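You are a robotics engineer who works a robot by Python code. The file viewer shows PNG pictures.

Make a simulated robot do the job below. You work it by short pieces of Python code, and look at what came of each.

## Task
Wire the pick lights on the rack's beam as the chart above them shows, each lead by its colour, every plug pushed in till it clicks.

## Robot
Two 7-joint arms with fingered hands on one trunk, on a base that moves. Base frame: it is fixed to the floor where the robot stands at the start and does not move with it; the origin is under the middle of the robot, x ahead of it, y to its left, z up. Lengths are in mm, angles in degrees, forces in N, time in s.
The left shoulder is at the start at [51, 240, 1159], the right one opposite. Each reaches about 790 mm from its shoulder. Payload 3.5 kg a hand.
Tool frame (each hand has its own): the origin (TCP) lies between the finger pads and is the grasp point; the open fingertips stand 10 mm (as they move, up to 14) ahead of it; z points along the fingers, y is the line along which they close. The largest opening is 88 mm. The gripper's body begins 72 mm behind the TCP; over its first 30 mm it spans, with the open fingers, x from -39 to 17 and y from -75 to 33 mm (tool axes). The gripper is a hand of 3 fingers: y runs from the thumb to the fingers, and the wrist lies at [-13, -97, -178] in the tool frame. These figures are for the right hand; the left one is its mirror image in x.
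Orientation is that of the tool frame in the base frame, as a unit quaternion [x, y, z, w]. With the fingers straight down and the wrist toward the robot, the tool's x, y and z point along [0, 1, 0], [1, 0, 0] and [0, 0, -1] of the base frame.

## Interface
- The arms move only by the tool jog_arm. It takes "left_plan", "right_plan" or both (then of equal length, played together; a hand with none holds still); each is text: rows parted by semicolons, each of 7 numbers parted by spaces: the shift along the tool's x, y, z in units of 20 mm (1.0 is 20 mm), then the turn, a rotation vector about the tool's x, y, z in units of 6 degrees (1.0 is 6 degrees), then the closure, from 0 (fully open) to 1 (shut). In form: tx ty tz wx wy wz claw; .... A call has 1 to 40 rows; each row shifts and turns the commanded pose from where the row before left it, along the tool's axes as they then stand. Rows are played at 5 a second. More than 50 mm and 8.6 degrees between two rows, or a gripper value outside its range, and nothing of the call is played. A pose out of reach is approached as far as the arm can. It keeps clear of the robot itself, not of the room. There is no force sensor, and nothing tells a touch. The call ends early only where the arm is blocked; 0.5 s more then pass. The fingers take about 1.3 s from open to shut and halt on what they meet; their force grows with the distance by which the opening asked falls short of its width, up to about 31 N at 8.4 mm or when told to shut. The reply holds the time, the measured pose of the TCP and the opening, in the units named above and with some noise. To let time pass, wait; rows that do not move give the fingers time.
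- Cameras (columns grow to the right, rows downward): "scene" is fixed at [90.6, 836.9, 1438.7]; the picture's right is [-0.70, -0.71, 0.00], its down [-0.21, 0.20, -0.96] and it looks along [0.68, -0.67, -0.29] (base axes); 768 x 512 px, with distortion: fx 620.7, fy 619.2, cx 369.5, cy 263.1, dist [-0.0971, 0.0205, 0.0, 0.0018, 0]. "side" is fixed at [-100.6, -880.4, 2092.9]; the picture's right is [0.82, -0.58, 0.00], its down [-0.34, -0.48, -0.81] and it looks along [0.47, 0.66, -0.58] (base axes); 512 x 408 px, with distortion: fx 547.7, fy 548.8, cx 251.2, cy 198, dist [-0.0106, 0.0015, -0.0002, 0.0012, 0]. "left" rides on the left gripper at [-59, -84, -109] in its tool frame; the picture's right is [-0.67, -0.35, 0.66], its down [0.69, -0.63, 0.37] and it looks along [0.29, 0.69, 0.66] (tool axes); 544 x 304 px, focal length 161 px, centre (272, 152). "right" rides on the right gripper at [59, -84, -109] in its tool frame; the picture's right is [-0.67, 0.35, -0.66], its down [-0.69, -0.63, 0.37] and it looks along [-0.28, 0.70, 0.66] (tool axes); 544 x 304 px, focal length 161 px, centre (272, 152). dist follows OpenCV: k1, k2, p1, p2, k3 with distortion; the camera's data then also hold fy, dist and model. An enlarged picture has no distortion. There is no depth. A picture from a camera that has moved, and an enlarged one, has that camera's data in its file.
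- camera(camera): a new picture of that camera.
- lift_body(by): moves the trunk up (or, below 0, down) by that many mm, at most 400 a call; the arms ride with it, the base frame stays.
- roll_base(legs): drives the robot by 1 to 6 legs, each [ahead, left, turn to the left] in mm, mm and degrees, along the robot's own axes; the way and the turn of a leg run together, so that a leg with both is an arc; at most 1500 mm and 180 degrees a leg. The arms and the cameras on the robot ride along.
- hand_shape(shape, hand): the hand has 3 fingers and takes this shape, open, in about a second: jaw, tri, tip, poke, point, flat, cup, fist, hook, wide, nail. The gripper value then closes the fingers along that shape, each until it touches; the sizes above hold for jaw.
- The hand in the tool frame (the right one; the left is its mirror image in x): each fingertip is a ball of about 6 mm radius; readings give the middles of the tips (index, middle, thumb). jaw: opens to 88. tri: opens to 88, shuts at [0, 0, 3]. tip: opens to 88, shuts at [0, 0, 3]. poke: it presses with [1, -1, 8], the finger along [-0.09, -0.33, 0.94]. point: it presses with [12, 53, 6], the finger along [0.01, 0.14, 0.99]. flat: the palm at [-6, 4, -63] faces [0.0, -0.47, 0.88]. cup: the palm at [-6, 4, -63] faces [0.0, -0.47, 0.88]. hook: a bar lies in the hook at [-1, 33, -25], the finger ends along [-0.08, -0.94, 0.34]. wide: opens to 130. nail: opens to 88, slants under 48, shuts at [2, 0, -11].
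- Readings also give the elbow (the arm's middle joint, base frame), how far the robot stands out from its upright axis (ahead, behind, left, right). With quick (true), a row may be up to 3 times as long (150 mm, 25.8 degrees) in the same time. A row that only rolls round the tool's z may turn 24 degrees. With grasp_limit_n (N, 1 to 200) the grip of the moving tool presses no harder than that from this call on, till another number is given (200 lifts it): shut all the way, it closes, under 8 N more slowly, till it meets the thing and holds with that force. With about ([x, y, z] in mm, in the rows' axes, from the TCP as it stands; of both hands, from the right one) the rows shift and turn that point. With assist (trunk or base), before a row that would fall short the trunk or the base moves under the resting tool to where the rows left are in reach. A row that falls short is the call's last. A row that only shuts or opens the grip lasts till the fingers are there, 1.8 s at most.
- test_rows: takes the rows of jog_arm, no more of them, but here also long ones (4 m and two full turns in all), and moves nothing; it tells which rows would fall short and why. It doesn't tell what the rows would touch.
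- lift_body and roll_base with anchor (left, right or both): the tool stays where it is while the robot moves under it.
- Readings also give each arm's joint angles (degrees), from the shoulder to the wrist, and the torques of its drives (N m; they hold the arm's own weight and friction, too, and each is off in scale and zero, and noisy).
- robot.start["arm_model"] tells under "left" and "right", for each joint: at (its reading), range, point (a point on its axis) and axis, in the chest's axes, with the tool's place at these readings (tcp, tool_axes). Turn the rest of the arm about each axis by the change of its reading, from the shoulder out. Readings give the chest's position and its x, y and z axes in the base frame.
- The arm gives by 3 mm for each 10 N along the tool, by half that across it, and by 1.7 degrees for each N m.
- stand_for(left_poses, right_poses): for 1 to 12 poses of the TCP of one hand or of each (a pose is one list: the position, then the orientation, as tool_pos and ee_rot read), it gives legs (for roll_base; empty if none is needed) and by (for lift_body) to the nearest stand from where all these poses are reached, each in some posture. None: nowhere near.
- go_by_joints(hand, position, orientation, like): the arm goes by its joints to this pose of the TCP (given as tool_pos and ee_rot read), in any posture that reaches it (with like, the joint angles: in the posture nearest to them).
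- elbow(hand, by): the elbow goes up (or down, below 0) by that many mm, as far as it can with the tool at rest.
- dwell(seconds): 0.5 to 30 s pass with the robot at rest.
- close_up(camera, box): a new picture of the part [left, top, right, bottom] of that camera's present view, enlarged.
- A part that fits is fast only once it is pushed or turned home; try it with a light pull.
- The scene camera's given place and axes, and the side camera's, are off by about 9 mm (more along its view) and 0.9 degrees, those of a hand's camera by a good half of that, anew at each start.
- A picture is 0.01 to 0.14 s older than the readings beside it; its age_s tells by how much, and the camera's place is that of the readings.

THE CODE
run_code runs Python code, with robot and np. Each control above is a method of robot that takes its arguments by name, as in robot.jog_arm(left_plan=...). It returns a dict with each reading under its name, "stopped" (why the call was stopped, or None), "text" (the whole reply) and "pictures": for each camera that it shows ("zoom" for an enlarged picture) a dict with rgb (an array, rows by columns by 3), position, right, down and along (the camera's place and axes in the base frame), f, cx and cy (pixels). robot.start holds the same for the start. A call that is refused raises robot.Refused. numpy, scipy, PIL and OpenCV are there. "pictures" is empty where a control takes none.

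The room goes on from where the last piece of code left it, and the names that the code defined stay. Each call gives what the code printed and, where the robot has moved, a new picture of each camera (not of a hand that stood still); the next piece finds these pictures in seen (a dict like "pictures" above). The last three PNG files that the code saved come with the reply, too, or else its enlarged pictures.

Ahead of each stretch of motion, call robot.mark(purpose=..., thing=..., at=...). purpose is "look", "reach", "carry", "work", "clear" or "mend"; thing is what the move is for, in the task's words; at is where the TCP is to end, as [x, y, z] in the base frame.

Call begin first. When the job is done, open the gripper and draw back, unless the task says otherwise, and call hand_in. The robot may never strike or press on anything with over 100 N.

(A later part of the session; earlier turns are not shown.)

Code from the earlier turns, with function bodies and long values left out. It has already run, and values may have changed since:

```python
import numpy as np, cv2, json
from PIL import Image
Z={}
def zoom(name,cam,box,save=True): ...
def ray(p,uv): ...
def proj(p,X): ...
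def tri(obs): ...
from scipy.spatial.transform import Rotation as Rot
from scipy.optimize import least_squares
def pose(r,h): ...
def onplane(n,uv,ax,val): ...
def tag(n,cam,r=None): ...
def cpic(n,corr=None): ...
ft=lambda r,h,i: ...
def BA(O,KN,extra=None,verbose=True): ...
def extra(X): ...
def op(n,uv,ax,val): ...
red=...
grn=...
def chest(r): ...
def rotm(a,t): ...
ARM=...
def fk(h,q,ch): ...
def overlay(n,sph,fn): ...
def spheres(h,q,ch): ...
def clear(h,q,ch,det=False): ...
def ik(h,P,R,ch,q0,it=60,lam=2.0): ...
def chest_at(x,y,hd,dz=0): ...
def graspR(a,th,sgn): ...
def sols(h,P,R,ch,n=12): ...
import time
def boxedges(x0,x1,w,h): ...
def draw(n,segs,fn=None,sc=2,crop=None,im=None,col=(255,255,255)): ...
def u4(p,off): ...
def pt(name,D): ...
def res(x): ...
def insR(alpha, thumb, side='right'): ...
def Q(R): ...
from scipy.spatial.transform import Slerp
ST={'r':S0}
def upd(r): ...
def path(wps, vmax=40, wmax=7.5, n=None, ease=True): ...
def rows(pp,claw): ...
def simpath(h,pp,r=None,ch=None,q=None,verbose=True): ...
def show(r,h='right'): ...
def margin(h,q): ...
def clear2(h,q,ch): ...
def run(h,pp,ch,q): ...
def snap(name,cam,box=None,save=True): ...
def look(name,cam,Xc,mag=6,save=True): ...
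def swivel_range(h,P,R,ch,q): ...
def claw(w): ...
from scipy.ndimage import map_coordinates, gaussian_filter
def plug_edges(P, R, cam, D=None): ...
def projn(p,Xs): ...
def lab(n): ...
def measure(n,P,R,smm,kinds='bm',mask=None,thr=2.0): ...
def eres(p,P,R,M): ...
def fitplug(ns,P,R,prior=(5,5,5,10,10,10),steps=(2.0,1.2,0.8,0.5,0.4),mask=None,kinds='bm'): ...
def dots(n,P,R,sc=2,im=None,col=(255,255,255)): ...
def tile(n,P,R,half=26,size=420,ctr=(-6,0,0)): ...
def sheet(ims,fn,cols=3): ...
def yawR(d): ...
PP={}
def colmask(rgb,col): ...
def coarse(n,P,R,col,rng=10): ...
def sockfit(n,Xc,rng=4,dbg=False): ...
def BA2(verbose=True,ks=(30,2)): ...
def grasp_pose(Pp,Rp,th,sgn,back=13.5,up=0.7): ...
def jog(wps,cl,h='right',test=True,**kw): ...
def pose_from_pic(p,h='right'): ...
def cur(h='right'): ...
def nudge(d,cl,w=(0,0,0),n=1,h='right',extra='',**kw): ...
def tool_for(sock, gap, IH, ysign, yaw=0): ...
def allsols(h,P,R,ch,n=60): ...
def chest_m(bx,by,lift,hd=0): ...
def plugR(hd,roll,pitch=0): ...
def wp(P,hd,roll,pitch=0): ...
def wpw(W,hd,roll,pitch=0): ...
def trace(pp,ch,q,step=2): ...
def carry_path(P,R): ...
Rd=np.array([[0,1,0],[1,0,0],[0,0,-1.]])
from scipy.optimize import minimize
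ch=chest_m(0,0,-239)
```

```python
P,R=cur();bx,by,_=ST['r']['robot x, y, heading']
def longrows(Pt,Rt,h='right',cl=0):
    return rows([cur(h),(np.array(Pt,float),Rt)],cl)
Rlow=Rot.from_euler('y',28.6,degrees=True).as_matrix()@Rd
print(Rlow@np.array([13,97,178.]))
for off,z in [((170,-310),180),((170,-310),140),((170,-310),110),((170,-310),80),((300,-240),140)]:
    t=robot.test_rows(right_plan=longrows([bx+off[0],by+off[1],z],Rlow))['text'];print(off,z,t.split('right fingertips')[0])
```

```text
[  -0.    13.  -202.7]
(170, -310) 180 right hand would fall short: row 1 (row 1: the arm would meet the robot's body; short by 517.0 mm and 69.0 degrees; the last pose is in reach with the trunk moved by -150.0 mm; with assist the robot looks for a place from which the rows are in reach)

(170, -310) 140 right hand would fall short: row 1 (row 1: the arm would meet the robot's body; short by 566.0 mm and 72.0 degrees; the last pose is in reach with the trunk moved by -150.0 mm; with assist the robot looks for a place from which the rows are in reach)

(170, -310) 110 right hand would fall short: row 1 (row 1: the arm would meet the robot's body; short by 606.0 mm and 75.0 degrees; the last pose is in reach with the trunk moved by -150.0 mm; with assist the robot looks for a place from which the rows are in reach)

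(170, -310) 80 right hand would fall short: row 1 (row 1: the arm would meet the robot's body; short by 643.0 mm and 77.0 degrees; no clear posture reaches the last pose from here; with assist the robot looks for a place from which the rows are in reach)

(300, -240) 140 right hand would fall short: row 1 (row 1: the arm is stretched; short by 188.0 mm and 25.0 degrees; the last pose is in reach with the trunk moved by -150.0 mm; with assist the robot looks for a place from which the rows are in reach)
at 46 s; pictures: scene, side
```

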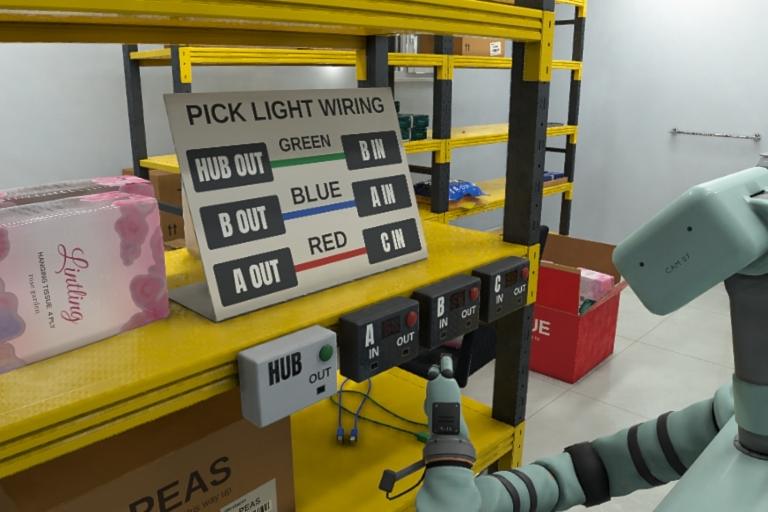

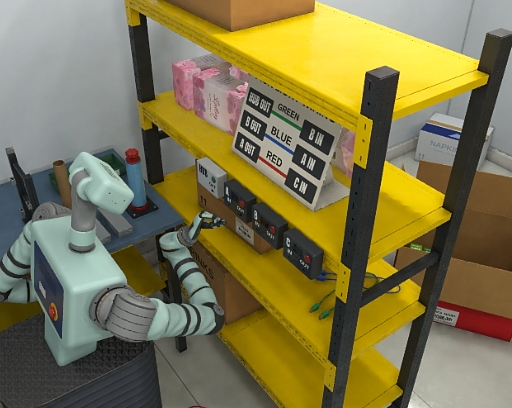

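```python
def reach_ok(off,z,R):
    t=robot.test_rows(right_plan=longrows([bx+off[0],by+off[1],z],R))['text'];return 'last pose is in reach' in t
for ox in (120,200,260,320,380):
    best=None
    for z in (130,110,100,90,80,70,60,50,40):
        sh=np.array([200,-240,880.]);d=np.array([ox,-295,z])-sh;d/=np.linalg.norm(d)
        R=Rot.align_vectors([d],[Rlow@np.array([13,97,178.])/203])[0].as_matrix()@Rlow
        if reach_ok((ox,-295),z,R):best=z
        else:break
    print(ox,best)
```

```text
120 130
200 130
260 130
320 100
380 130
at 51 s; pictures: scene, side
```

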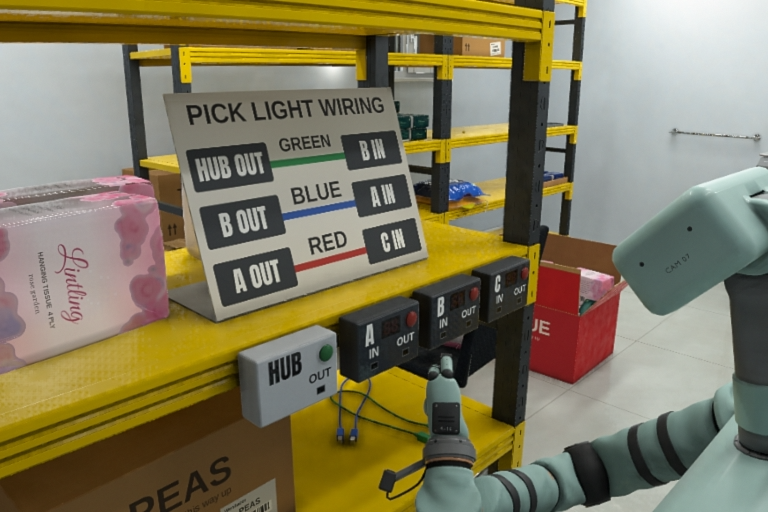

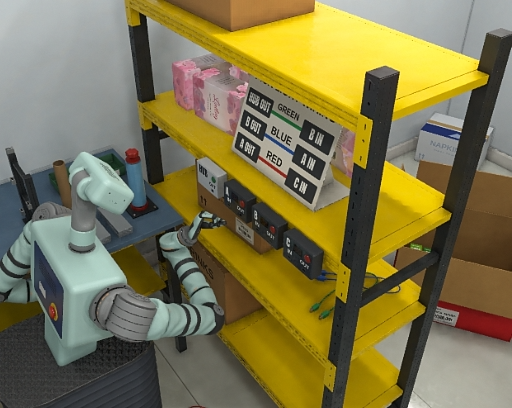

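```python
robot.mark(purpose='mend',thing='fallen red lead',at=[bx+360,by-290,640])
Rpk=Rot.from_euler('y',15,degrees=True).as_matrix()@Rd
ch=chest(ST['r']);q0=np.array(ST['r']['right_joint angles']);Pk=np.array([bx+360,by-290,800.])
S=allsols('right',Pk,Rpk,ch,40);S.sort(key=lambda q:np.abs(q-q0).sum())
for q in S[:4]:
    print(np.round(q),fk('right',q,ch)[2][3],[clear('right',q0+(q-q0)*t,ch,True)[0] for t in np.linspace(0,1,9)])
```

```text
[  11.   35.    7.  141.   94. -145.   85.] [ 203.7 -144.1  825. ] [77, 24, 33, 82, 110, 123, 134, 162, 191]
[  10.   51.    0.  141.   89. -126.   84.] [ 204.4 -202.5  879.1] [77, 19, 37, 88, 117, 117, 128, 159, 191]
[  12.   24.   11.  141.  101. -162.   88.] [208.7 -96.4 798. ] [77, 28, 31, 77, 104, 117, 134, 160, 191]
[  11.   68.   -8.  141.   84. -106.   85.] [ 215.5 -245.5  950.7] [77, 15, 40, 90, 120, 114, 126, 157, 191]
at 51 s; pictures: none, as the robot has not moved
```

```python
P,R=cur();Pk=np.array([bx+400,by-290,730.])
sl=Slerp([0,1],Rot.from_matrix([R,Rpk]))
wps=[(P+[-5,-70,-80],sl(0.25).as_matrix()),(np.array([570,50,850.]),sl(0.65).as_matrix()),(Pk,Rpk)]
pp=path([(P,R)]+wps);trace(pp,ch,q0,3);print(robot.test_rows(right_plan=rows(pp,0.6))['text'])
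```

```text
0 [ 590.7  223.9 1064.1] [  64.    8.  -59.   97.  -44. -138.   99.] el [426.6  64.7 887.8] (75, 19, 'lights') True
3 [ 588.6  187.  1023. ] [  55.   11.  -57.  109.  -37. -136.   95.] el [399.7  36.5 856.6] (74, 19, 'lights') True
6 [584.  136.3 962.7] [  43.   15.  -50.  125.  -23. -132.   89.] el [353.3  -1.7 822.4] (77, 19, 'lights') True
9 [578.   87.  900.8] [  31.   19.  -37.  135.   -3. -127.   82.] el [303.7 -37.4 802.5] (99, 19, 'lights') True
12 [566.9  41.9 838.1] [  23.   22.  -19.  137.   23. -123.   73.] el [261.4 -63.5 795.1] (144, 19, 'lights') True
15 [531.4   1.7 774.7] [  15.   23.   -4.  133.   51. -123.   64.] el [222.3 -82.6 793.8] (138, 19, 'shelf') True
18 [494.9 -23.9 730. ] [  10.   25.    3.  127.   67. -125.   59.] el [198.  -98.4 798. ] (143, 19, 'shelf') True
every row is in reach
right fingertips at the last pose, as now bent (base frame): [[490.0, -19.0, 731.0], [502.0, -30.0, 770.0], [495.0, -28.0, 729.0]]
at 53 s; pictures: scene, side
```

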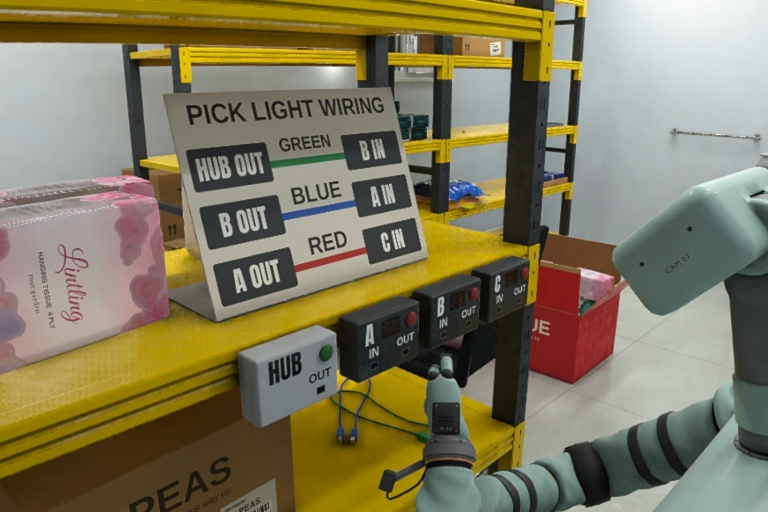

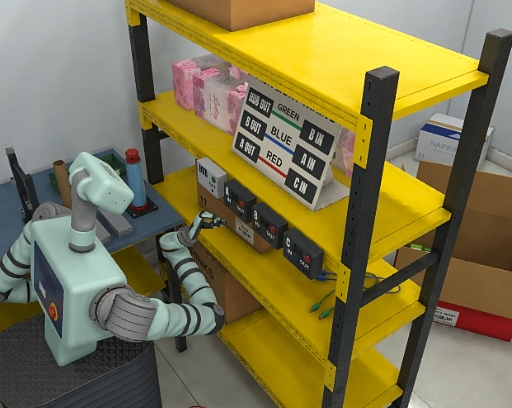

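```python
r=jog(wps,claw(40),test=False)
r=robot.roll_base(legs=[[0,-230,0]]);show(r)
r=robot.lift_body(by=-159);show(r);print(r['text'])
ch=chest(r)
for nm,t in (('tcp',[0,0,3]),('point',[12,53,6]),('flat',[0,90,-15])):
    f=lambda q:(lambda o:(o[0]+o[1]@np.array(t))[2])(fk('right',q,ch))
    s=minimize(f,[20,0,0,20,0,-30,0],bounds=ARM['right']['rng']);o=fk('right',s.x,ch);print(nm,round(s.fun),np.round(s.x),o[0],o[2][1])
```

```text
t 59.9 stopped None | right [493.8 -21.6 729.7] open 38.9 q [10.7, 24.3, 3.6, 128.1, 67.9, -127.1, 59.5] elbow [198.2, -96.6, 793.6] clear (145, 19, 'shelf')
   err mm [ 0.   1.6 -1.5] deg [ 0.2 -0.1  0.2]
t 62.0 stopped None | right [ 493.8 -251.5  730.3] open 38.9 q [10.7, 24.3, 3.6, 128.1, 67.8, -127.1, 59.5] elbow [200.5, -325.5, 793.3] clear (145, 19, 'post')
t 64.5 stopped None | right [ 489.3 -251.3  544.5] open 38.9 q [11.3, 55.0, 1.3, 144.2, 76.4, -112.6, 79.9] elbow [238.2, -449.0, 687.9] clear (146, 19, 'post')
time: 64.5
left_tool_pos: [321.6, 283.8, 429.0]
left_ee_rot: [0.709, 0.705, 0.002, 0.002]
left_opening: 87.8
left_shape: jaw
left_fingertips: [[-4.9, 49.6, 2.1], [8.8, 50.3, 3.3], [-0.5, -49.4, 0.8]]
left_joint angles: [-40.1, 11.6, -9.7, 136.7, 6.3, -33.1, 17.9]
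left_joint torques: [-6.45, 1.78, 0.97, 3.18, 0.1, 0.19, 0.13]
left_elbow: [-26.9, 315.2, 755.7]
right_tool_pos: [489.3, -251.3, 544.5]
right_ee_rot: [0.697, 0.699, -0.115, -0.116]
right_opening: 38.9
right_shape: tip
right_fingertips: [[0.6, 25.8, 3.0], [-6.5, -2.9, -39.3], [0.1, -26.8, 3.0]]
right_joint angles: [11.3, 55.0, 1.3, 144.2, 76.4, -112.6, 79.9]
right_joint torques: [2.78, 5.11, 3.25, 1.95, -0.19, 0.17, -0.02]
right_elbow: [238.2, -449.0, 687.9]
trunk travel left (down, up): [-1.0, 453.0]
robot x, y, heading: [96.3, 39.5, -0.1]
stands out: [450.0, 252.0, 331.0, 562.0]
chest position: [223.3, 37.0, 884.7]
chest axes: [[0.8586, -0.0028, -0.5126], [0.0036, 1.0, 0.0005], [0.5126, -0.0023, 0.8586]]
tcp 68 [ 27.   3.  -1.  11. -13.   4. -16.] [ 266.6 -200.8   70.9] [ 263.7 -202.   863.7]
point 35 [ 27.   5. -34.  11. -61.  -7.  21.] [ 268.1 -240.6   74.5] [ 264.  -201.9  863.7]
flat 26 [ 27.   2.   0.  11.  -7. -21.  13.] [ 195.8 -212.    83.6] [ 263.7 -202.   863.7]
at 65 s; pictures: scene, right, left, side
```

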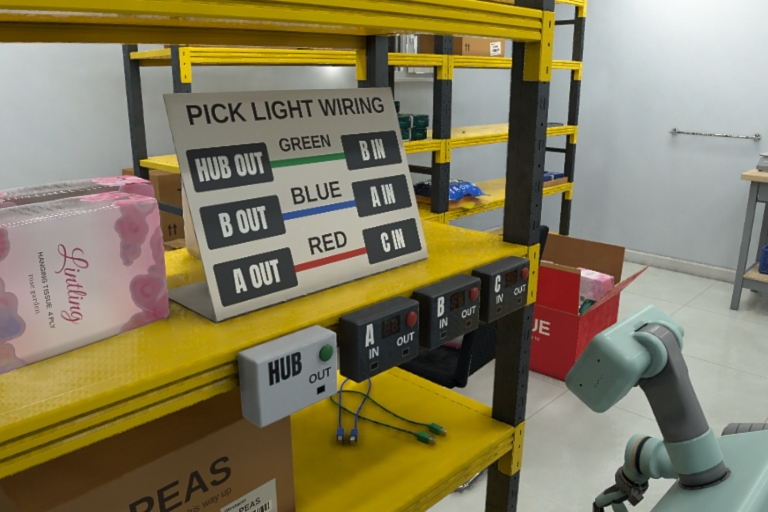

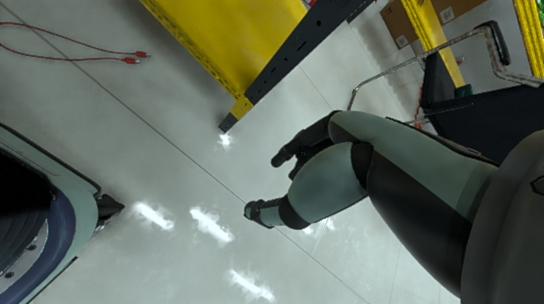

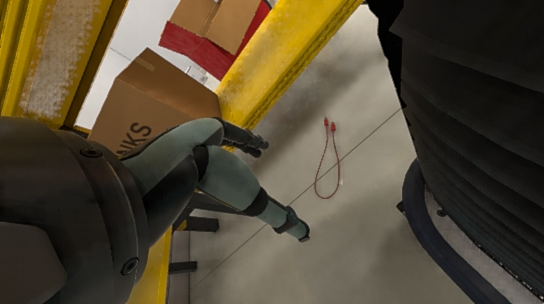

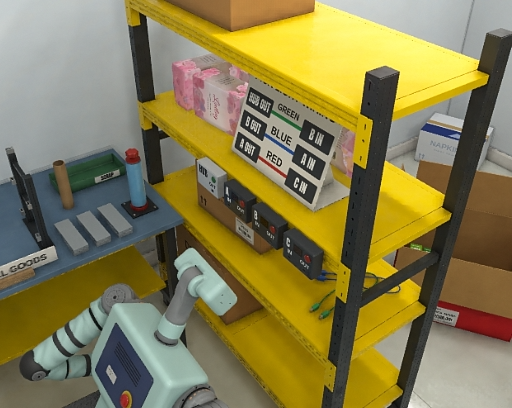

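```python
look('r1','left',[660,180,7],6);look('r2','right',[660,180,7],6);snap('r3','side',[0,135,170,271])
```

```text
at 65 s; pictures: r1.png, r2.png, r3.png
```

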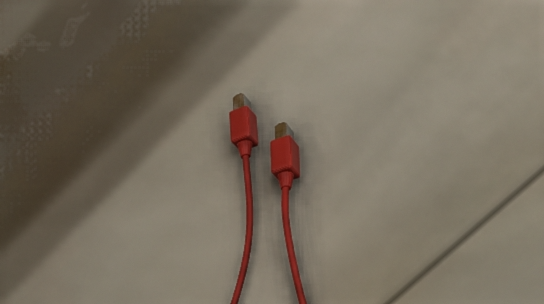

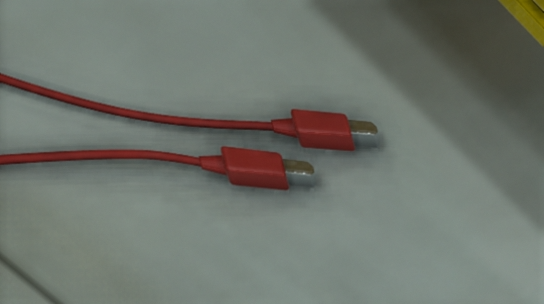

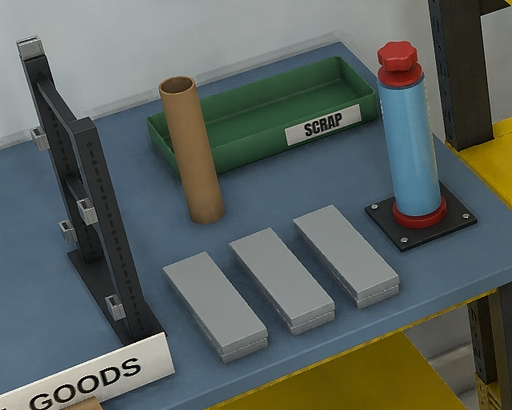

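```python
import shutil,sys,os,scipy
print(sys.version,np.__version__,scipy.__version__,os.cpu_count())
print({c:shutil.which(c) for c in('gcc','cc','g++','clang','tcc')})
snap('r4','left',[280,105,380,210]);snap('r5','right',[0,0,170,95]);snap('r6','left',[0,0,544,304])
```

```text
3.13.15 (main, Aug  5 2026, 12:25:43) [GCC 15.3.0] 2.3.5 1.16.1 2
{'gcc': None, 'cc': None, 'g++': None, 'clang': None, 'tcc': None}
at 65 s; pictures: r4.png, r5.png, r6.png
```

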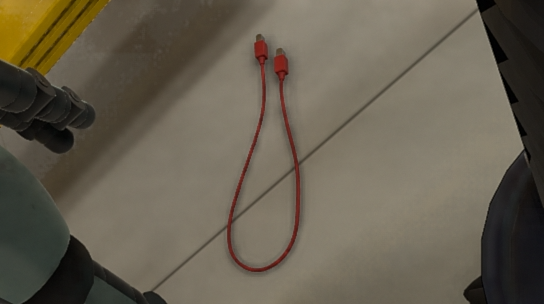

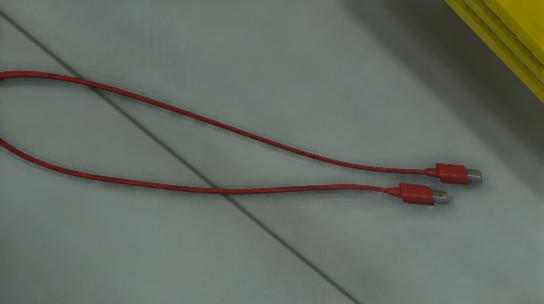

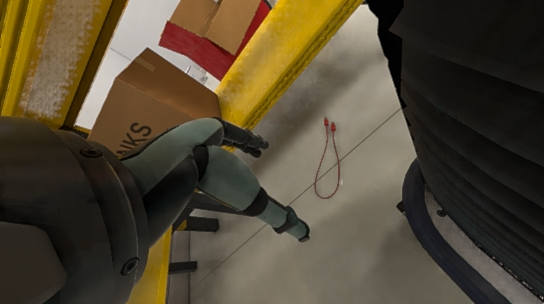

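```python
from scipy.interpolate import CubicSpline
from scipy.ndimage import distance_transform_edt as edt
def resample(Pts,n):
    s=np.concatenate([[0],np.cumsum(np.linalg.norm(np.diff(Pts,axis=0),axis=1))]);cs=CubicSpline(s,Pts);D=cs(np.linspace(0,s[-1],600))
    s2=np.concatenate([[0],np.cumsum(np.linalg.norm(np.diff(D,axis=0),axis=1))]);u=np.linspace(0,s2[-1],n)
    return np.stack([np.interp(u,s2,D[:,i]) for i in range(3)],1),s2[-1]
def sdt(n,col):
    m=colmask(cv2.GaussianBlur(Z[n]['rgb'],(0,0),0.7),col);return gaussian_filter(edt(~m)-edt(m),0.7)
def fitcurve(Pts,ns,col,n=24,zmin=None,scs=(8,4,2,1),fix=True,sm=0.25):
    C,_=resample(Pts,n);DT={k:sdt(k,col) for k in ns};pics={k:cpic(k) for k in ns};B=CubicSpline(np.arange(n),np.eye(n))(np.linspace(0,n-1,n*5))
    for sc in scs:
        C0=C.copy();T=np.gradient(C0,axis=0);T/=np.linalg.norm(T,axis=1)[:,None]
        def res(x):
            Cc=x.reshape(-1,3);D=B@Cc;r=[]
            for k in ns:
                uv,z=projn(pics[k],D);H,W=DT[k].shape;ins=(uv[:,0]>0)&(uv[:,0]<W-1)&(uv[:,1]>0)&(uv[:,1]<H-1)
                d=(map_coordinates(DT[k],[uv[:,1],uv[:,0]],order=1,mode='nearest')*z/pics[k]['f']+2.2).clip(0)
                r.append(np.sqrt(np.where(ins,d*d/(d*d+sc*sc),0.8)))
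            r.append(sm*0.2*np.diff(Cc,3,axis=0).ravel());r.append(0.5*((Cc-C0)*T).sum(1));r.append(0.15*np.diff(Cc[:,2],2))
            if fix:r.append(2*(Cc[[0,-1]]-Pts[[0,-1]]).ravel())
            if zmin is not None:r.append(np.minimum(Cc[:,2]-zmin,0))
            return np.concatenate(r)
        C=least_squares(res,C.ravel(),max_nfev=15).x.reshape(-1,3)
    return resample(C,n)
neck=lambda k:PP[k][0]-PP[k][1][:,0]*35.5
def drawcurve(n,Cs,sc=1):
    im=cv2.resize(Z[n]['rgb'],None,fx=sc,fy=sc);p=cpic(n)
    for C in Cs:
        for X_ in C: cv2.circle(im,tuple(int(v*sc) for v in proj(p,X_)),2,(255,255,255),-1)
    return im
G0=np.array([neck('G1')]+[op('z2',uv,2,762) for uv in grn[1:-1]]+[neck('G2')])
blu=[(256,255),(257,205),(275,172),(298,125),(303,92)];blu1=[(192,92),(179,140),(174,200),(173,255)]
B0=np.array([neck('B2')]+[op('z2',uv,2,760) for uv in blu]+[op('e3',uv,2,756) for uv in[(370,161),(379,152),(370,141)]]+[op('z2',uv,2,760) for uv in blu1]+[neck('B1')])
print(B0[:,:2].T)
R0_=np.array([neck('R1')]+[op('z2',uv,2,758) for uv in red[1:-1]]+[neck('R2')])
CV={}
CV['G'],LG=fitcurve(G0,['z2','d1','d2','k1','e3'],'G',zmin=755)
CV['B'],LB=fitcurve(B0,['z2','d1','d2','k1','e3'],'B',zmin=755)
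CV['R'],LR=fitcurve(R0_,['z2','d1','d2','k1','e3'],'R',zmin=755)
for k in CV:print(k,CV[k][:,2]-753)
print(LG,LB,LR)
Image.fromarray(drawcurve('z2',CV.values())).save('o1.png');Image.fromarray(np.hstack([drawcurve('d1',CV.values()),drawcurve('k1',CV.values())])).save('o2.png')
```

```text
[[ 907.6  932.6  967.4  985.4 1013.5 1038.9 1063.2 1088.8 1095.5 1083.2 1047.2 1001.6  961.9  935.7]
 [  72.4   51.7   17.8  -12.4  -57.   -85.9  -97.7  -92.6  -68.3  -41.8    0.3   44.8   81.   101.2]]
G [7.5 9.4 9.3 7.9 6.1 4.1 3.2 4.4 6.3 6.4 4.3 3.3 3.9 4.1 5.6 6.  5.  2.7 2.  2.1 2.1 2.7 4.9 7.3]
B [ 7.5  9.9 10.1  8.4  5.9  3.5  2.1  2.4  3.3  4.8  5.6  4.4  2.9  2.2  4.6  6.   5.9  4.6  2.6  2.1  1.9  3.1  5.4  7.3]
R [7.5 9.2 6.5 3.6 2.  3.2 5.4 6.6 5.3 3.7 2.4 4.1 6.5 8.5 9.1 9.3 8.9 8.6 7.9 6.5 4.6 3.8 5.  7.5]
527.5783973316633 523.3061493616776 572.8237130425345
at 65 s; pictures: o1.png, o2.png
```

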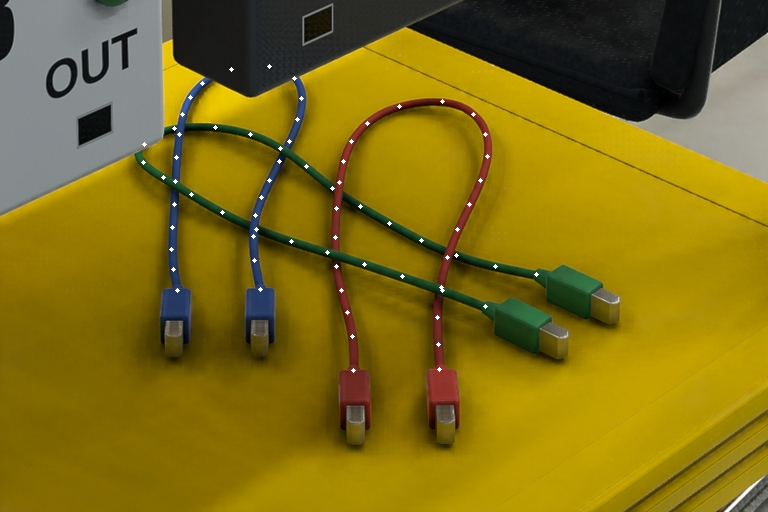

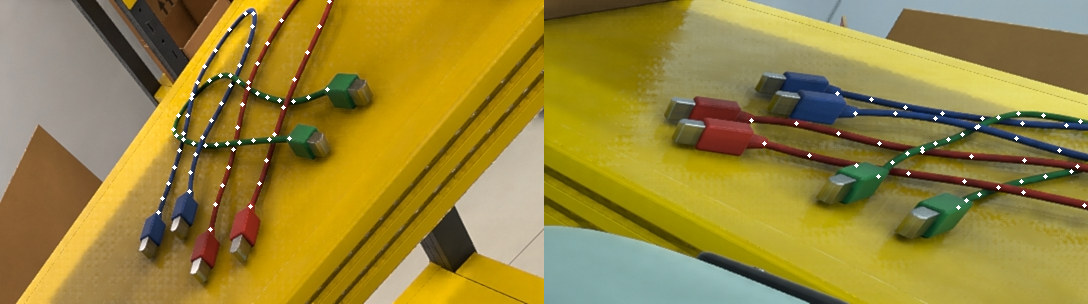

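```python
src='''
import numpy as np
from scipy.spatial.transform import Rotation as Rot
from scipy.linalg import cho_factor,cho_solve,block_diag
def skew(v):
    S=np.zeros(v.shape[:-1]+(3,3));S[...,0,1]=-v[...,2];S[...,0,2]=v[...,1];S[...,1,0]=v[...,2];S[...,1,2]=-v[...,0];S[...,2,0]=-v[...,1];S[...,2,1]=v[...,0];return S
def boxsdf(p,lo,hi):
    c=(lo+hi)/2;q=np.abs(p-c)-(hi-lo)/2;o=np.maximum(q,0);d=np.linalg.norm(o,axis=-1);n=np.sign(p-c)*o/np.maximum(d,1e-9)[:,None]
    ins=d<1e-9
    if ins.any():
        k=q[ins].argmax(1);nn=np.zeros((ins.sum(),3));nn[np.arange(len(k)),k]=np.sign((p-c)[ins][np.arange(len(k)),k]);n[ins]=nn;d[ins]=q[ins].max(1)
    return d,n
PB=[(np.array([-25.6,-6.9,-7.5])*1e-3,np.array([0,6.9,7.5])*1e-3),(np.array([0,-4,-5.75])*1e-3,np.array([13.5,4,5.75])*1e-3)]
PC=np.array([[x,y,z] for x in(-25.6,0) for y in(-6.9,6.9) for z in(-7.5,7.5)]+[[13.5,y,z] for y in(-2,2) for z in(-5.75,5.75)])*1e-3
class Lead:
    # C: neck to neck in mm; A,B: plug frames (x to the nose)
    def __init__(s,C,RA,RB,EI=5e-4,w=0.025,mp=0.008):
        C=C*1e-3;n=len(C)-1;s.nb=n+2
        s.p0=C[0]+RA[:,0]*0.0355;d=np.vstack([C[0]-s.p0,np.diff(C,axis=0),RB[:,0]*0.0355])
        s.R=np.array([RA]+[np.eye(3)]*n+[RB]);s.d=np.einsum('bji,bj->bi',s.R,d);s.rest=np.einsum('bji,bjk->bik',s.R[:-1],s.R[1:])
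        l=np.linalg.norm(d,axis=1);s.l=l[1:-1].mean();s.k=EI/s.l;s.m=w*l;s.m[[0,-1]]=mp;s.cf=np.full(s.nb,.5);s.cf[0]=.25;s.cf[-1]=.75
        s.I=s.m*l*l/12+2e-9;s.n=3+3*s.nb;s.v=np.zeros(s.n);s.hold={}
        D=np.zeros((s.nb-1,s.nb));i=np.arange(s.nb-1);D[i,i]=-1;D[i,i+1]=1;s.L=block_diag(np.zeros((3,3)),np.kron(D.T@D,np.eye(3)));s.upd()
    def upd(s):
        s.D=np.einsum('bij,bj->bi',s.R,s.d);s.N=np.vstack([s.p0,s.p0+np.cumsum(s.D,0)]);s.S=-skew(s.D)
    def J(s,b,p):
        J=(np.arange(s.nb)[None]<b[:,None])[:,:,None,None]*s.S[None];J[np.arange(len(b)),b]=-skew(p-s.N[b])
        return np.concatenate([np.broadcast_to(np.eye(3),(len(b),3,3)),J.transpose(0,2,1,3).reshape(len(b),3,-1)],2)
    def plug(s,e): return (s.N[0],s.R[0]) if e==0 else (s.N[-1],s.R[-1])
    def move(s,R,t): s.p0=R@s.p0+t;s.R=R@s.R;s.upd()
class World:
    def __init__(s,leads,boxes=(),mu=.5,muc=.4,r=.0021): s.L=leads;s.boxes=[(np.array(a)*1e-3,np.array(b)*1e-3) for a,b in boxes];s.mu=mu;s.muc=muc;s.r=r;s.F={}
    def step(s,h=0.01,it=5):
        off=np.cumsum([0]+[l.n for l in s.L]);n=off[-1];A=np.zeros((n,n));b=np.zeros(n);v=np.concatenate([l.v for l in s.L]);CJ=[];Cn=[];Cd=[];Cm=[];mg=.004;r=s.r
        def full(i,bb,p):
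            J=np.zeros((len(bb),3,n));J[:,:,off[i]:off[i+1]]=s.L[i].J(bb,p);return J
        HJ=[];SP=[]
        for i,l in enumerate(s.L):
            sl=slice(off[i],off[i+1]);J=l.J(np.arange(l.nb),l.N[:-1]+l.D*l.cf[:,None]);Jm=(J*np.sqrt(l.m)[:,None,None]).reshape(-1,l.n)
            M=Jm.T@Jm+np.diag(np.concatenate([np.zeros(3),np.repeat(l.I,3)]));f=-9.81*(l.m@J[:,2])
            e=Rot.from_matrix(l.R[1:]@(l.R[:-1]@l.rest).transpose(0,2,1)).as_rotvec()*l.k;t=np.zeros((l.nb,3));t[:-1]+=e;t[1:]-=e;f[3:]+=t.ravel()
            A[sl,sl]=M*(1+h*3)+(h*h+h*.03)*l.k*l.L;b[sl]=M@l.v+h*f
            for e_,(P,R) in l.hold.items():
                bi=0 if e_==0 else l.nb-1;p,Rp=l.plug(e_);Jp=l.J(np.array([bi]),p[None])[0];kp=2000;kr=1.
                A[sl,sl]+=h*h*kp*Jp.T@Jp;b[sl]+=h*kp*Jp.T@(P-p);o=off[i]+3+3*bi
                A[o:o+3,o:o+3]+=h*h*kr*np.eye(3);b[o:o+3]+=h*kr*Rot.from_matrix(R@Rp.T).as_rotvec();HJ.append((i,e_,Jp,sl,P-p))
            fr=np.arange(6)/6;bb=np.repeat(np.arange(1,l.nb-1),6);sp=l.N[bb]+l.D[bb]*np.tile(fr,l.nb-2)[:,None];SP.append((bb,sp))
            pc=np.vstack([l.N[0]+PC@l.R[0].T,l.N[-1]+PC@l.R[-1].T]);pb=np.repeat([0,l.nb-1],len(PC))
            for bx in [None]+s.boxes:
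                st=6 if bx is None else 2
                P=np.vstack([sp[::st],pc]);B=np.concatenate([bb[::st],pb]);rr=np.concatenate([np.full(len(sp[::st]),r),np.zeros(len(pc))])
                d,nn=(P[:,2].copy(),np.tile([0,0,1.],(len(P),1))) if bx is None else boxsdf(P,*bx)
                m=d-rr<mg
                if m.any():CJ.append(full(i,B[m],P[m]-nn[m]*rr[m,None]));Cn.append(nn[m]);Cd.append((d-rr)[m]);Cm.append(np.full(m.sum(),s.mu))
        for i,a in enumerate(s.L):
            for j,c in enumerate(s.L):
                if j>=i:
                    ca=a.N[1:-2]+a.D[1:-1]/2;cc=c.N[1:-2]+c.D[1:-1]/2;I,K=np.nonzero(np.linalg.norm(ca[:,None]-cc[None],axis=2)<.034)
                    if i==j:m=K>I+2;I,K=I[m],K[m]
                    if len(I):
                        I=I+1;K=K+1;p,d1,q,d2=a.N[I],a.D[I],c.N[K],c.D[K];w=p-q;aa=(d1*d1).sum(1);ee=(d2*d2).sum(1);bb_=(d1*d2).sum(1);c1=(d1*w).sum(1);f1=(d2*w).sum(1)
                        u=np.clip((bb_*f1-c1*ee)/np.maximum(aa*ee-bb_**2,1e-14),0,1);t=np.clip((bb_*u+f1)/ee,0,1);u=np.clip((bb_*t-c1)/aa,0,1)
                        x1=p+d1*u[:,None];x2=q+d2*t[:,None];dd=np.linalg.norm(x1-x2,axis=1);m=dd-2*r<mg
                        if m.any():
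                            x=(x1+x2)[m]/2;CJ.append(full(i,I[m],x)-full(j,K[m],x));Cn.append((x1-x2)[m]/dd[m,None]);Cd.append(dd[m]-2*r);Cm.append(np.full(m.sum(),s.muc))
                bb,sp=SP[i]
                for e_ in(0,1):
                    p,R=c.plug(e_);bi=0 if e_==0 else c.nb-1;ax=np.linspace(-.034,.009,9)
                    ex=[(k,a.plug(z)[0]+ax[:,None]*a.plug(z)[1][:,0]) for z,k in((0,0),(1,a.nb-1)) if not(i==j and z==e_)]
                    P=np.vstack([sp]+[x for k,x in ex]);B=np.concatenate([bb]+[np.full(9,k) for k,x in ex]);rr=np.concatenate([np.full(len(sp),r)]+[np.array([2.5,3.5,6.5,6.9,6.9,6.9,4.5,4,4])*1e-3]*len(ex))
                    m=np.linalg.norm(P-p,axis=1)<.045
                    if i==j:m&=np.abs(B-bi)>2
                    if m.any():
                        P,B,rr=P[m],B[m],rr[m]
                        for lo,hi in PB+[(np.array([-.0355,-.0026,-.0026]),np.array([-.0256,.0026,.0026]))]:
                            d,nn=boxsdf((P-p)@R,lo,hi);m=d-rr<mg*.7
                            if m.any():
                                nn=nn[m]@R.T;x=P[m]-nn*rr[m,None];CJ.append(full(i,B[m],x)-full(j,np.full(m.sum(),bi),x));Cn.append(nn);Cd.append((d-rr)[m]);Cm.append(np.full(m.sum(),s.muc))
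        if CJ:
            J=np.concatenate(CJ);N=np.concatenate(Cn);d=np.concatenate(Cd);mu=np.concatenate(Cm);Jn=np.einsum('ci,cin->cn',N,J);Jt=J-N[:,:,None]*Jn[:,None];kn=400.
            for k in range(it):
                g=d+h*(Jn@v);act=g<0;fn=-kn*g*act
                if k==0: fn=np.minimum(fn,-kn*np.minimum(d,0))
                else: fn=np.minimum(fn,.5*fn+.5*fo+.002)
                fo=fn;c=mu*fn/np.maximum(np.linalg.norm(Jt@v,axis=1),.001);W=np.vstack([Jn[act]*np.sqrt(h*h*kn),(Jt[act]*np.sqrt(h*c[act])[:,None,None]).reshape(-1,n)])
                v=cho_solve(cho_factor(A+W.T@W,check_finite=False),b-h*kn*(d[act]@Jn[act]),check_finite=False)
        else: v=np.linalg.solve(A,b)
        for i,e_,Jp,sl,e in HJ:s.F[(i,e_)]=2000*(e-h*Jp@v[sl])
        for i,l in enumerate(s.L):
            l.v=v[off[i]:off[i+1]];l.p0=l.p0+h*l.v[:3];l.R=(Rot.from_rotvec(h*l.v[3:].reshape(-1,3))*Rot.from_matrix(l.R)).as_matrix();l.upd()
'''
open('leadsim.py','w').write(src);sys.path.insert(0,'.')
import importlib,leadsim,copy;importlib.reload(leadsim);from leadsim import Lead,World
COL={'R':(220,40,40),'G':(30,160,60),'B':(50,80,230)}
def render(W,cols,ctr,sc=0.9,size=(400,330),txt='',rects=()):
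    im=np.full((size[1]+130,size[0],3),245,np.uint8)
    top=lambda p:(int(size[0]/2+(p[0]-ctr[0])*sc),int(size[1]/2-(p[1]-ctr[1])*sc))
    side=lambda p:(int(size[0]/2+(p[0]-ctr[0])*sc),int(size[1]+125-(p[2]-ctr[2])*sc*.5))
    for a,b in rects:cv2.rectangle(im,top(a),top(b),(200,180,0),1)
    cv2.line(im,(0,size[1]+125),(size[0],size[1]+125),(0,0,0),1);S=[]
    for l,c in zip(W.L,cols):
        N=l.N*1e3
        for i in range(l.nb):
            for k in range(4):
                a,b=N[i]+(N[i+1]-N[i])*k/4,N[i]+(N[i+1]-N[i])*(k+1)/4;S.append(((a[2]+b[2])/2,a,b,c,9 if (i==0 and k<3) or (i==l.nb-1 and k>0) else 3))
    for z,a,b,c,t in sorted(S,key=lambda s:s[0]):
        cv2.line(im,top(a),top(b),COL[c],t,cv2.LINE_AA);cv2.line(im,side(a),side(b),COL[c],max(1,t//2),cv2.LINE_AA)
    cv2.putText(im,txt,(4,14),0,0.45,(0,0,0));cv2.rectangle(im,(0,0),(size[0]-1,size[1]+129),(0,0,0));return im
def drive(W,moves,T,h=0.01):
    # moves: {(lead,end):(P mm,R)} reached linearly in T s
    st={k:W.L[k[0]].hold.get(k[1],W.L[k[0]].plug(k[1])) for k in moves};n=int(T/h);fm=0
    st={k:(v[0].copy(),v[1].copy()) for k,v in st.items()};rv={k:Rot.from_matrix(moves[k][1]@st[k][1].T).as_rotvec() for k in moves}
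    for i in range(1,n+1):
        for k in moves:W.L[k[0]].hold[k[1]]=(st[k][0]+(np.array(moves[k][0])*1e-3-st[k][0])*i/n,Rot.from_rotvec(rv[k]*i/n).as_matrix()@st[k][1])
        W.step(h);fm=max([fm]+[np.linalg.norm(f) for f in W.F.values()])
    return fm
def mk(k,**kw):
    a,b={'G':('G1','G2'),'B':('B2','B1'),'R':('R1','R2')}[k];return Lead(CV[k].copy(),PP[a][1].copy(),PP[b][1].copy(),**kw)
SHELF=[([694,-200,699],[1150,900,753])];RECT=[((694,-165),(1150,326))]
t0=time.time();ims=[]
for EI,mu in((2e-4,.5),(6e-4,.5),(6e-4,.25)):
    W=World([mk('R',EI=EI)],SHELF,mu=mu);drive(W,{},0.2);R1=PP['R1'][1]
    drive(W,{(0,0):([787,129,773],R1)},.3);drive(W,{(0,0):([670,248,784],R1)},1.5);ims.append(render(W,'R',(760,80,600),.6,txt=f'EI {EI} mu {mu}',rects=RECT))
    drive(W,{(0,0):([490,248,784],R1)},1.6);drive(W,{},1.5);ims.append(render(W,'R',(760,80,250),.6,rects=RECT))
sheet(ims[::2]+ims[1::2],'o1.png');print(time.time()-t0)
```

```text
4.536471366882324
at 65 s; pictures: o1.png
```

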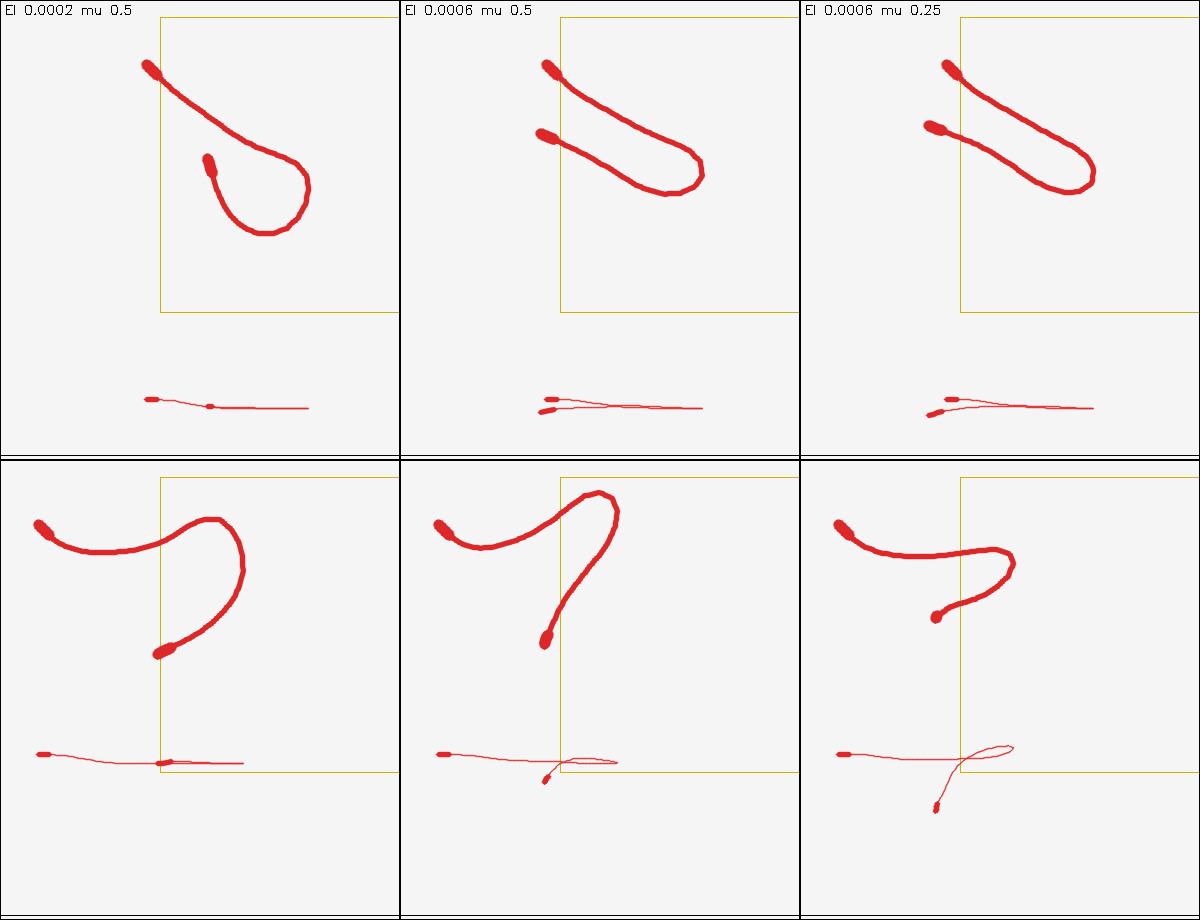

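```python
look('cal','scene',[860,60,760],3.5,save=False)
obs=np.array([op('cal',uv,2,z) for uv,z in zip([(385,440),(368,380),(352,300),(335,262),(318,235),(311,210),(330,184),(370,165),(420,158),(460,165),(478,175)],[780,768,758,757,757,757,758,759,759,759,759])]);print(obs[:,:2].T,proj(cpic('cal'),PP['R2'][0]))
R1=PP['R1'][1];res_=[]
for EI in (0.5e-4,1e-4,1.5e-4,2.5e-4):
  for mp in (0.003,0.006,0.012):
    for mu in (0.3,0.6,1.0):
        W=World([mk('R',EI=EI,mp=mp)],SHELF,mu=mu);drive(W,{},0.1)
        drive(W,{(0,0):([787,129,773],R1)},.3);drive(W,{(0,0):([670,248,784],R1)},1.5);drive(W,{},.3)
        N=resample(W.L[0].N*1e3,200)[0];e=np.linalg.norm(obs[:,None,:2]-N[None,:,:2],axis=2).min(1);m2=np.linalg.norm(W.L[0].N[-1]*1e3-PP['R2'][0])
        drive(W,{(0,0):([490,248,784],R1)},1.6);drive(W,{},1.0)
        print(EI,mp,mu,'shape err',e.mean().round(1),'R2 moved',m2.round(),'tail z',(W.L[0].N[-1,2]*1e3).round())
```

```text
[[720.  772.  840.5 876.  904.  927.2 939.5 936.8 920.3 896.4 880.1]
 [201.7 161.6 105.7  84.6  71.6  55.3  27.1  -5.6 -34.3 -45.9 -44.9]] [462.  330.2]
5e-05 0.003 0.3 shape err 4.9 R2 moved 8.0 tail z 760.0
5e-05 0.003 0.6 shape err 11.6 R2 moved 3.0 tail z 760.0
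5e-05 0.003 1.0 shape err 16.1 R2 moved 1.0 tail z 760.0
5e-05 0.006 0.3 shape err 4.0 R2 moved 4.0 tail z 760.0
5e-05 0.006 0.6 shape err 11.7 R2 moved 2.0 tail z 760.0
5e-05 0.006 1.0 shape err 16.1 R2 moved 1.0 tail z 760.0
5e-05 0.012 0.3 shape err 3.7 R2 moved 2.0 tail z 760.0
5e-05 0.012 0.6 shape err 11.8 R2 moved 2.0 tail z 760.0
5e-05 0.012 1.0 shape err 16.1 R2 moved 1.0 tail z 760.0
0.0001 0.003 0.3 shape err 14.3 R2 moved 52.0 tail z 699.0
0.0001 0.003 0.6 shape err 5.5 R2 moved 8.0 tail z 760.0
0.0001 0.003 1.0 shape err 10.2 R2 moved 4.0 tail z 760.0
0.0001 0.006 0.3 shape err 9.0 R2 moved 8.0 tail z 752.0
0.0001 0.006 0.6 shape err 4.6 R2 moved 4.0 tail z 760.0
0.0001 0.006 1.0 shape err 10.7 R2 moved 2.0 tail z 760.0
0.0001 0.012 0.3 shape err 9.9 R2 moved 4.0 tail z 760.0
0.0001 0.012 0.6 shape err 3.9 R2 moved 2.0 tail z 760.0
0.0001 0.012 1.0 shape err 10.7 R2 moved 2.0 tail z 760.0
0.00015 0.003 0.3 shape err 25.7 R2 moved 109.0 tail z 675.0
0.00015 0.003 0.6 shape err 6.8 R2 moved 15.0 tail z 745.0
0.00015 0.003 1.0 shape err 6.7 R2 moved 6.0 tail z 760.0
0.00015 0.006 0.3 shape err 18.9 R2 moved 48.0 tail z 701.0
0.00015 0.006 0.6 shape err 5.2 R2 moved 5.0 tail z 760.0
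0.00015 0.006 1.0 shape err 6.3 R2 moved 3.0 tail z 760.0
0.00015 0.012 0.3 shape err 15.4 R2 moved 5.0 tail z 760.0
0.00015 0.012 0.6 shape err 5.6 R2 moved 3.0 tail z 760.0
0.00015 0.012 1.0 shape err 5.5 R2 moved 2.0 tail z 760.0
0.00025 0.003 0.3 shape err 32.9 R2 moved 144.0 tail z 638.0
0.00025 0.003 0.6 shape err 22.1 R2 moved 94.0 tail z 708.0
0.00025 0.003 1.0 shape err 6.6 R2 moved 16.0 tail z 748.0
0.00025 0.006 0.3 shape err 34.0 R2 moved 122.0 tail z 680.0
0.00025 0.006 0.6 shape err 12.6 R2 moved 18.0 tail z 739.0
0.00025 0.006 1.0 shape err 5.2 R2 moved 4.0 tail z 760.0
0.00025 0.012 0.3 shape err 30.5 R2 moved 45.0 tail z 752.0
0.00025 0.012 0.6 shape err 13.5 R2 moved 4.0 tail z 760.0
0.00025 0.012 1.0 shape err 6.8 R2 moved 2.0 tail z 760.0
at 65 s; pictures: 195_zoom.png
```

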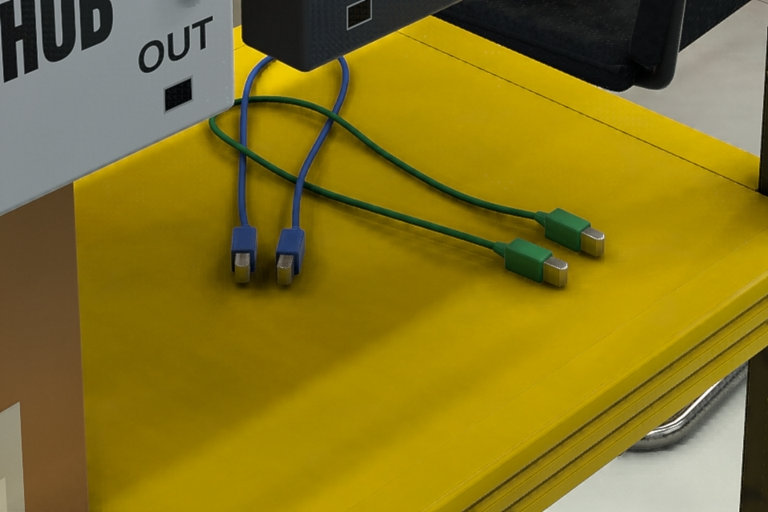

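```python
PARS=[dict(EI=1.5e-4,mu=.6,mp=.005),dict(EI=2.5e-4,mu=1.,mp=.008),dict(EI=0.9e-4,mu=.35,mp=.005)]
def weave(p):
    Cg,Cb=CV['G'].copy(),CV['B'].copy()
    # make sure the four crossings lie the right way
    for (x,y),top in (((956,28),'B'),((1015,30),'G'),((1055,-12),'B'),((1000,-35),'G')):
        for C,k in((Cg,'G'),(Cb,'B')):
            wgt=np.exp(-(np.linalg.norm(C[:,:2]-[x,y],axis=1)/22)**2);C[:,2]+=(wgt*1.3).clip(0,1)*((762 if k==top else 755.2)-C[:,2])
    return World([Lead(Cg,PP['G1'][1].copy(),PP['G2'][1].copy(),EI=p['EI'],mp=p['mp']),Lead(Cb,PP['B2'][1].copy(),PP['B1'][1].copy(),EI=p['EI'],mp=p['mp'])],SHELF,mu=p['mu'],muc=p['mu'])
OPT={'G1':((0,0),[([780,10,790],182,0),([730,120,850],230,0),([690,230,930],300,20),([620,320,1000],350,60),([605,383,1066],360,90),([650,383,1066],360,90)]),
     'G2':((0,1),[([780,-30,800],182,0),([730,120,850],230,0),([690,230,930],300,20),([620,320,1000],350,60),([605,383,1066],360,90),([650,383,1066],360,90)]),
     'B2':((1,0),[([875,105,790],135,0),([770,170,850],90,0),([690,220,920],45,-15),([620,260,1000],10,-60),([605,287,1066],0,-90),([650,287,1066],0,-90)])}
t0=time.time();ims=[]
for k,(e,wp_) in OPT.items():
    for p in PARS:
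        W=weave(p);drive(W,{},.3);fm=0
        for P_,hd,ro in wp_: fm=max(fm,drive(W,{e:(P_,plugR(hd,ro))},.9))
        drive(W,{},1);ims.append(render(W,'GB',(850,120,600),.6,txt=f"{k} mu {p['mu']} F {fm:.2f}",rects=RECT))
sheet(ims,'o1.png');print(time.time()-t0)
```

```text
48.134334087371826
at 65 s; pictures: o1.png
```

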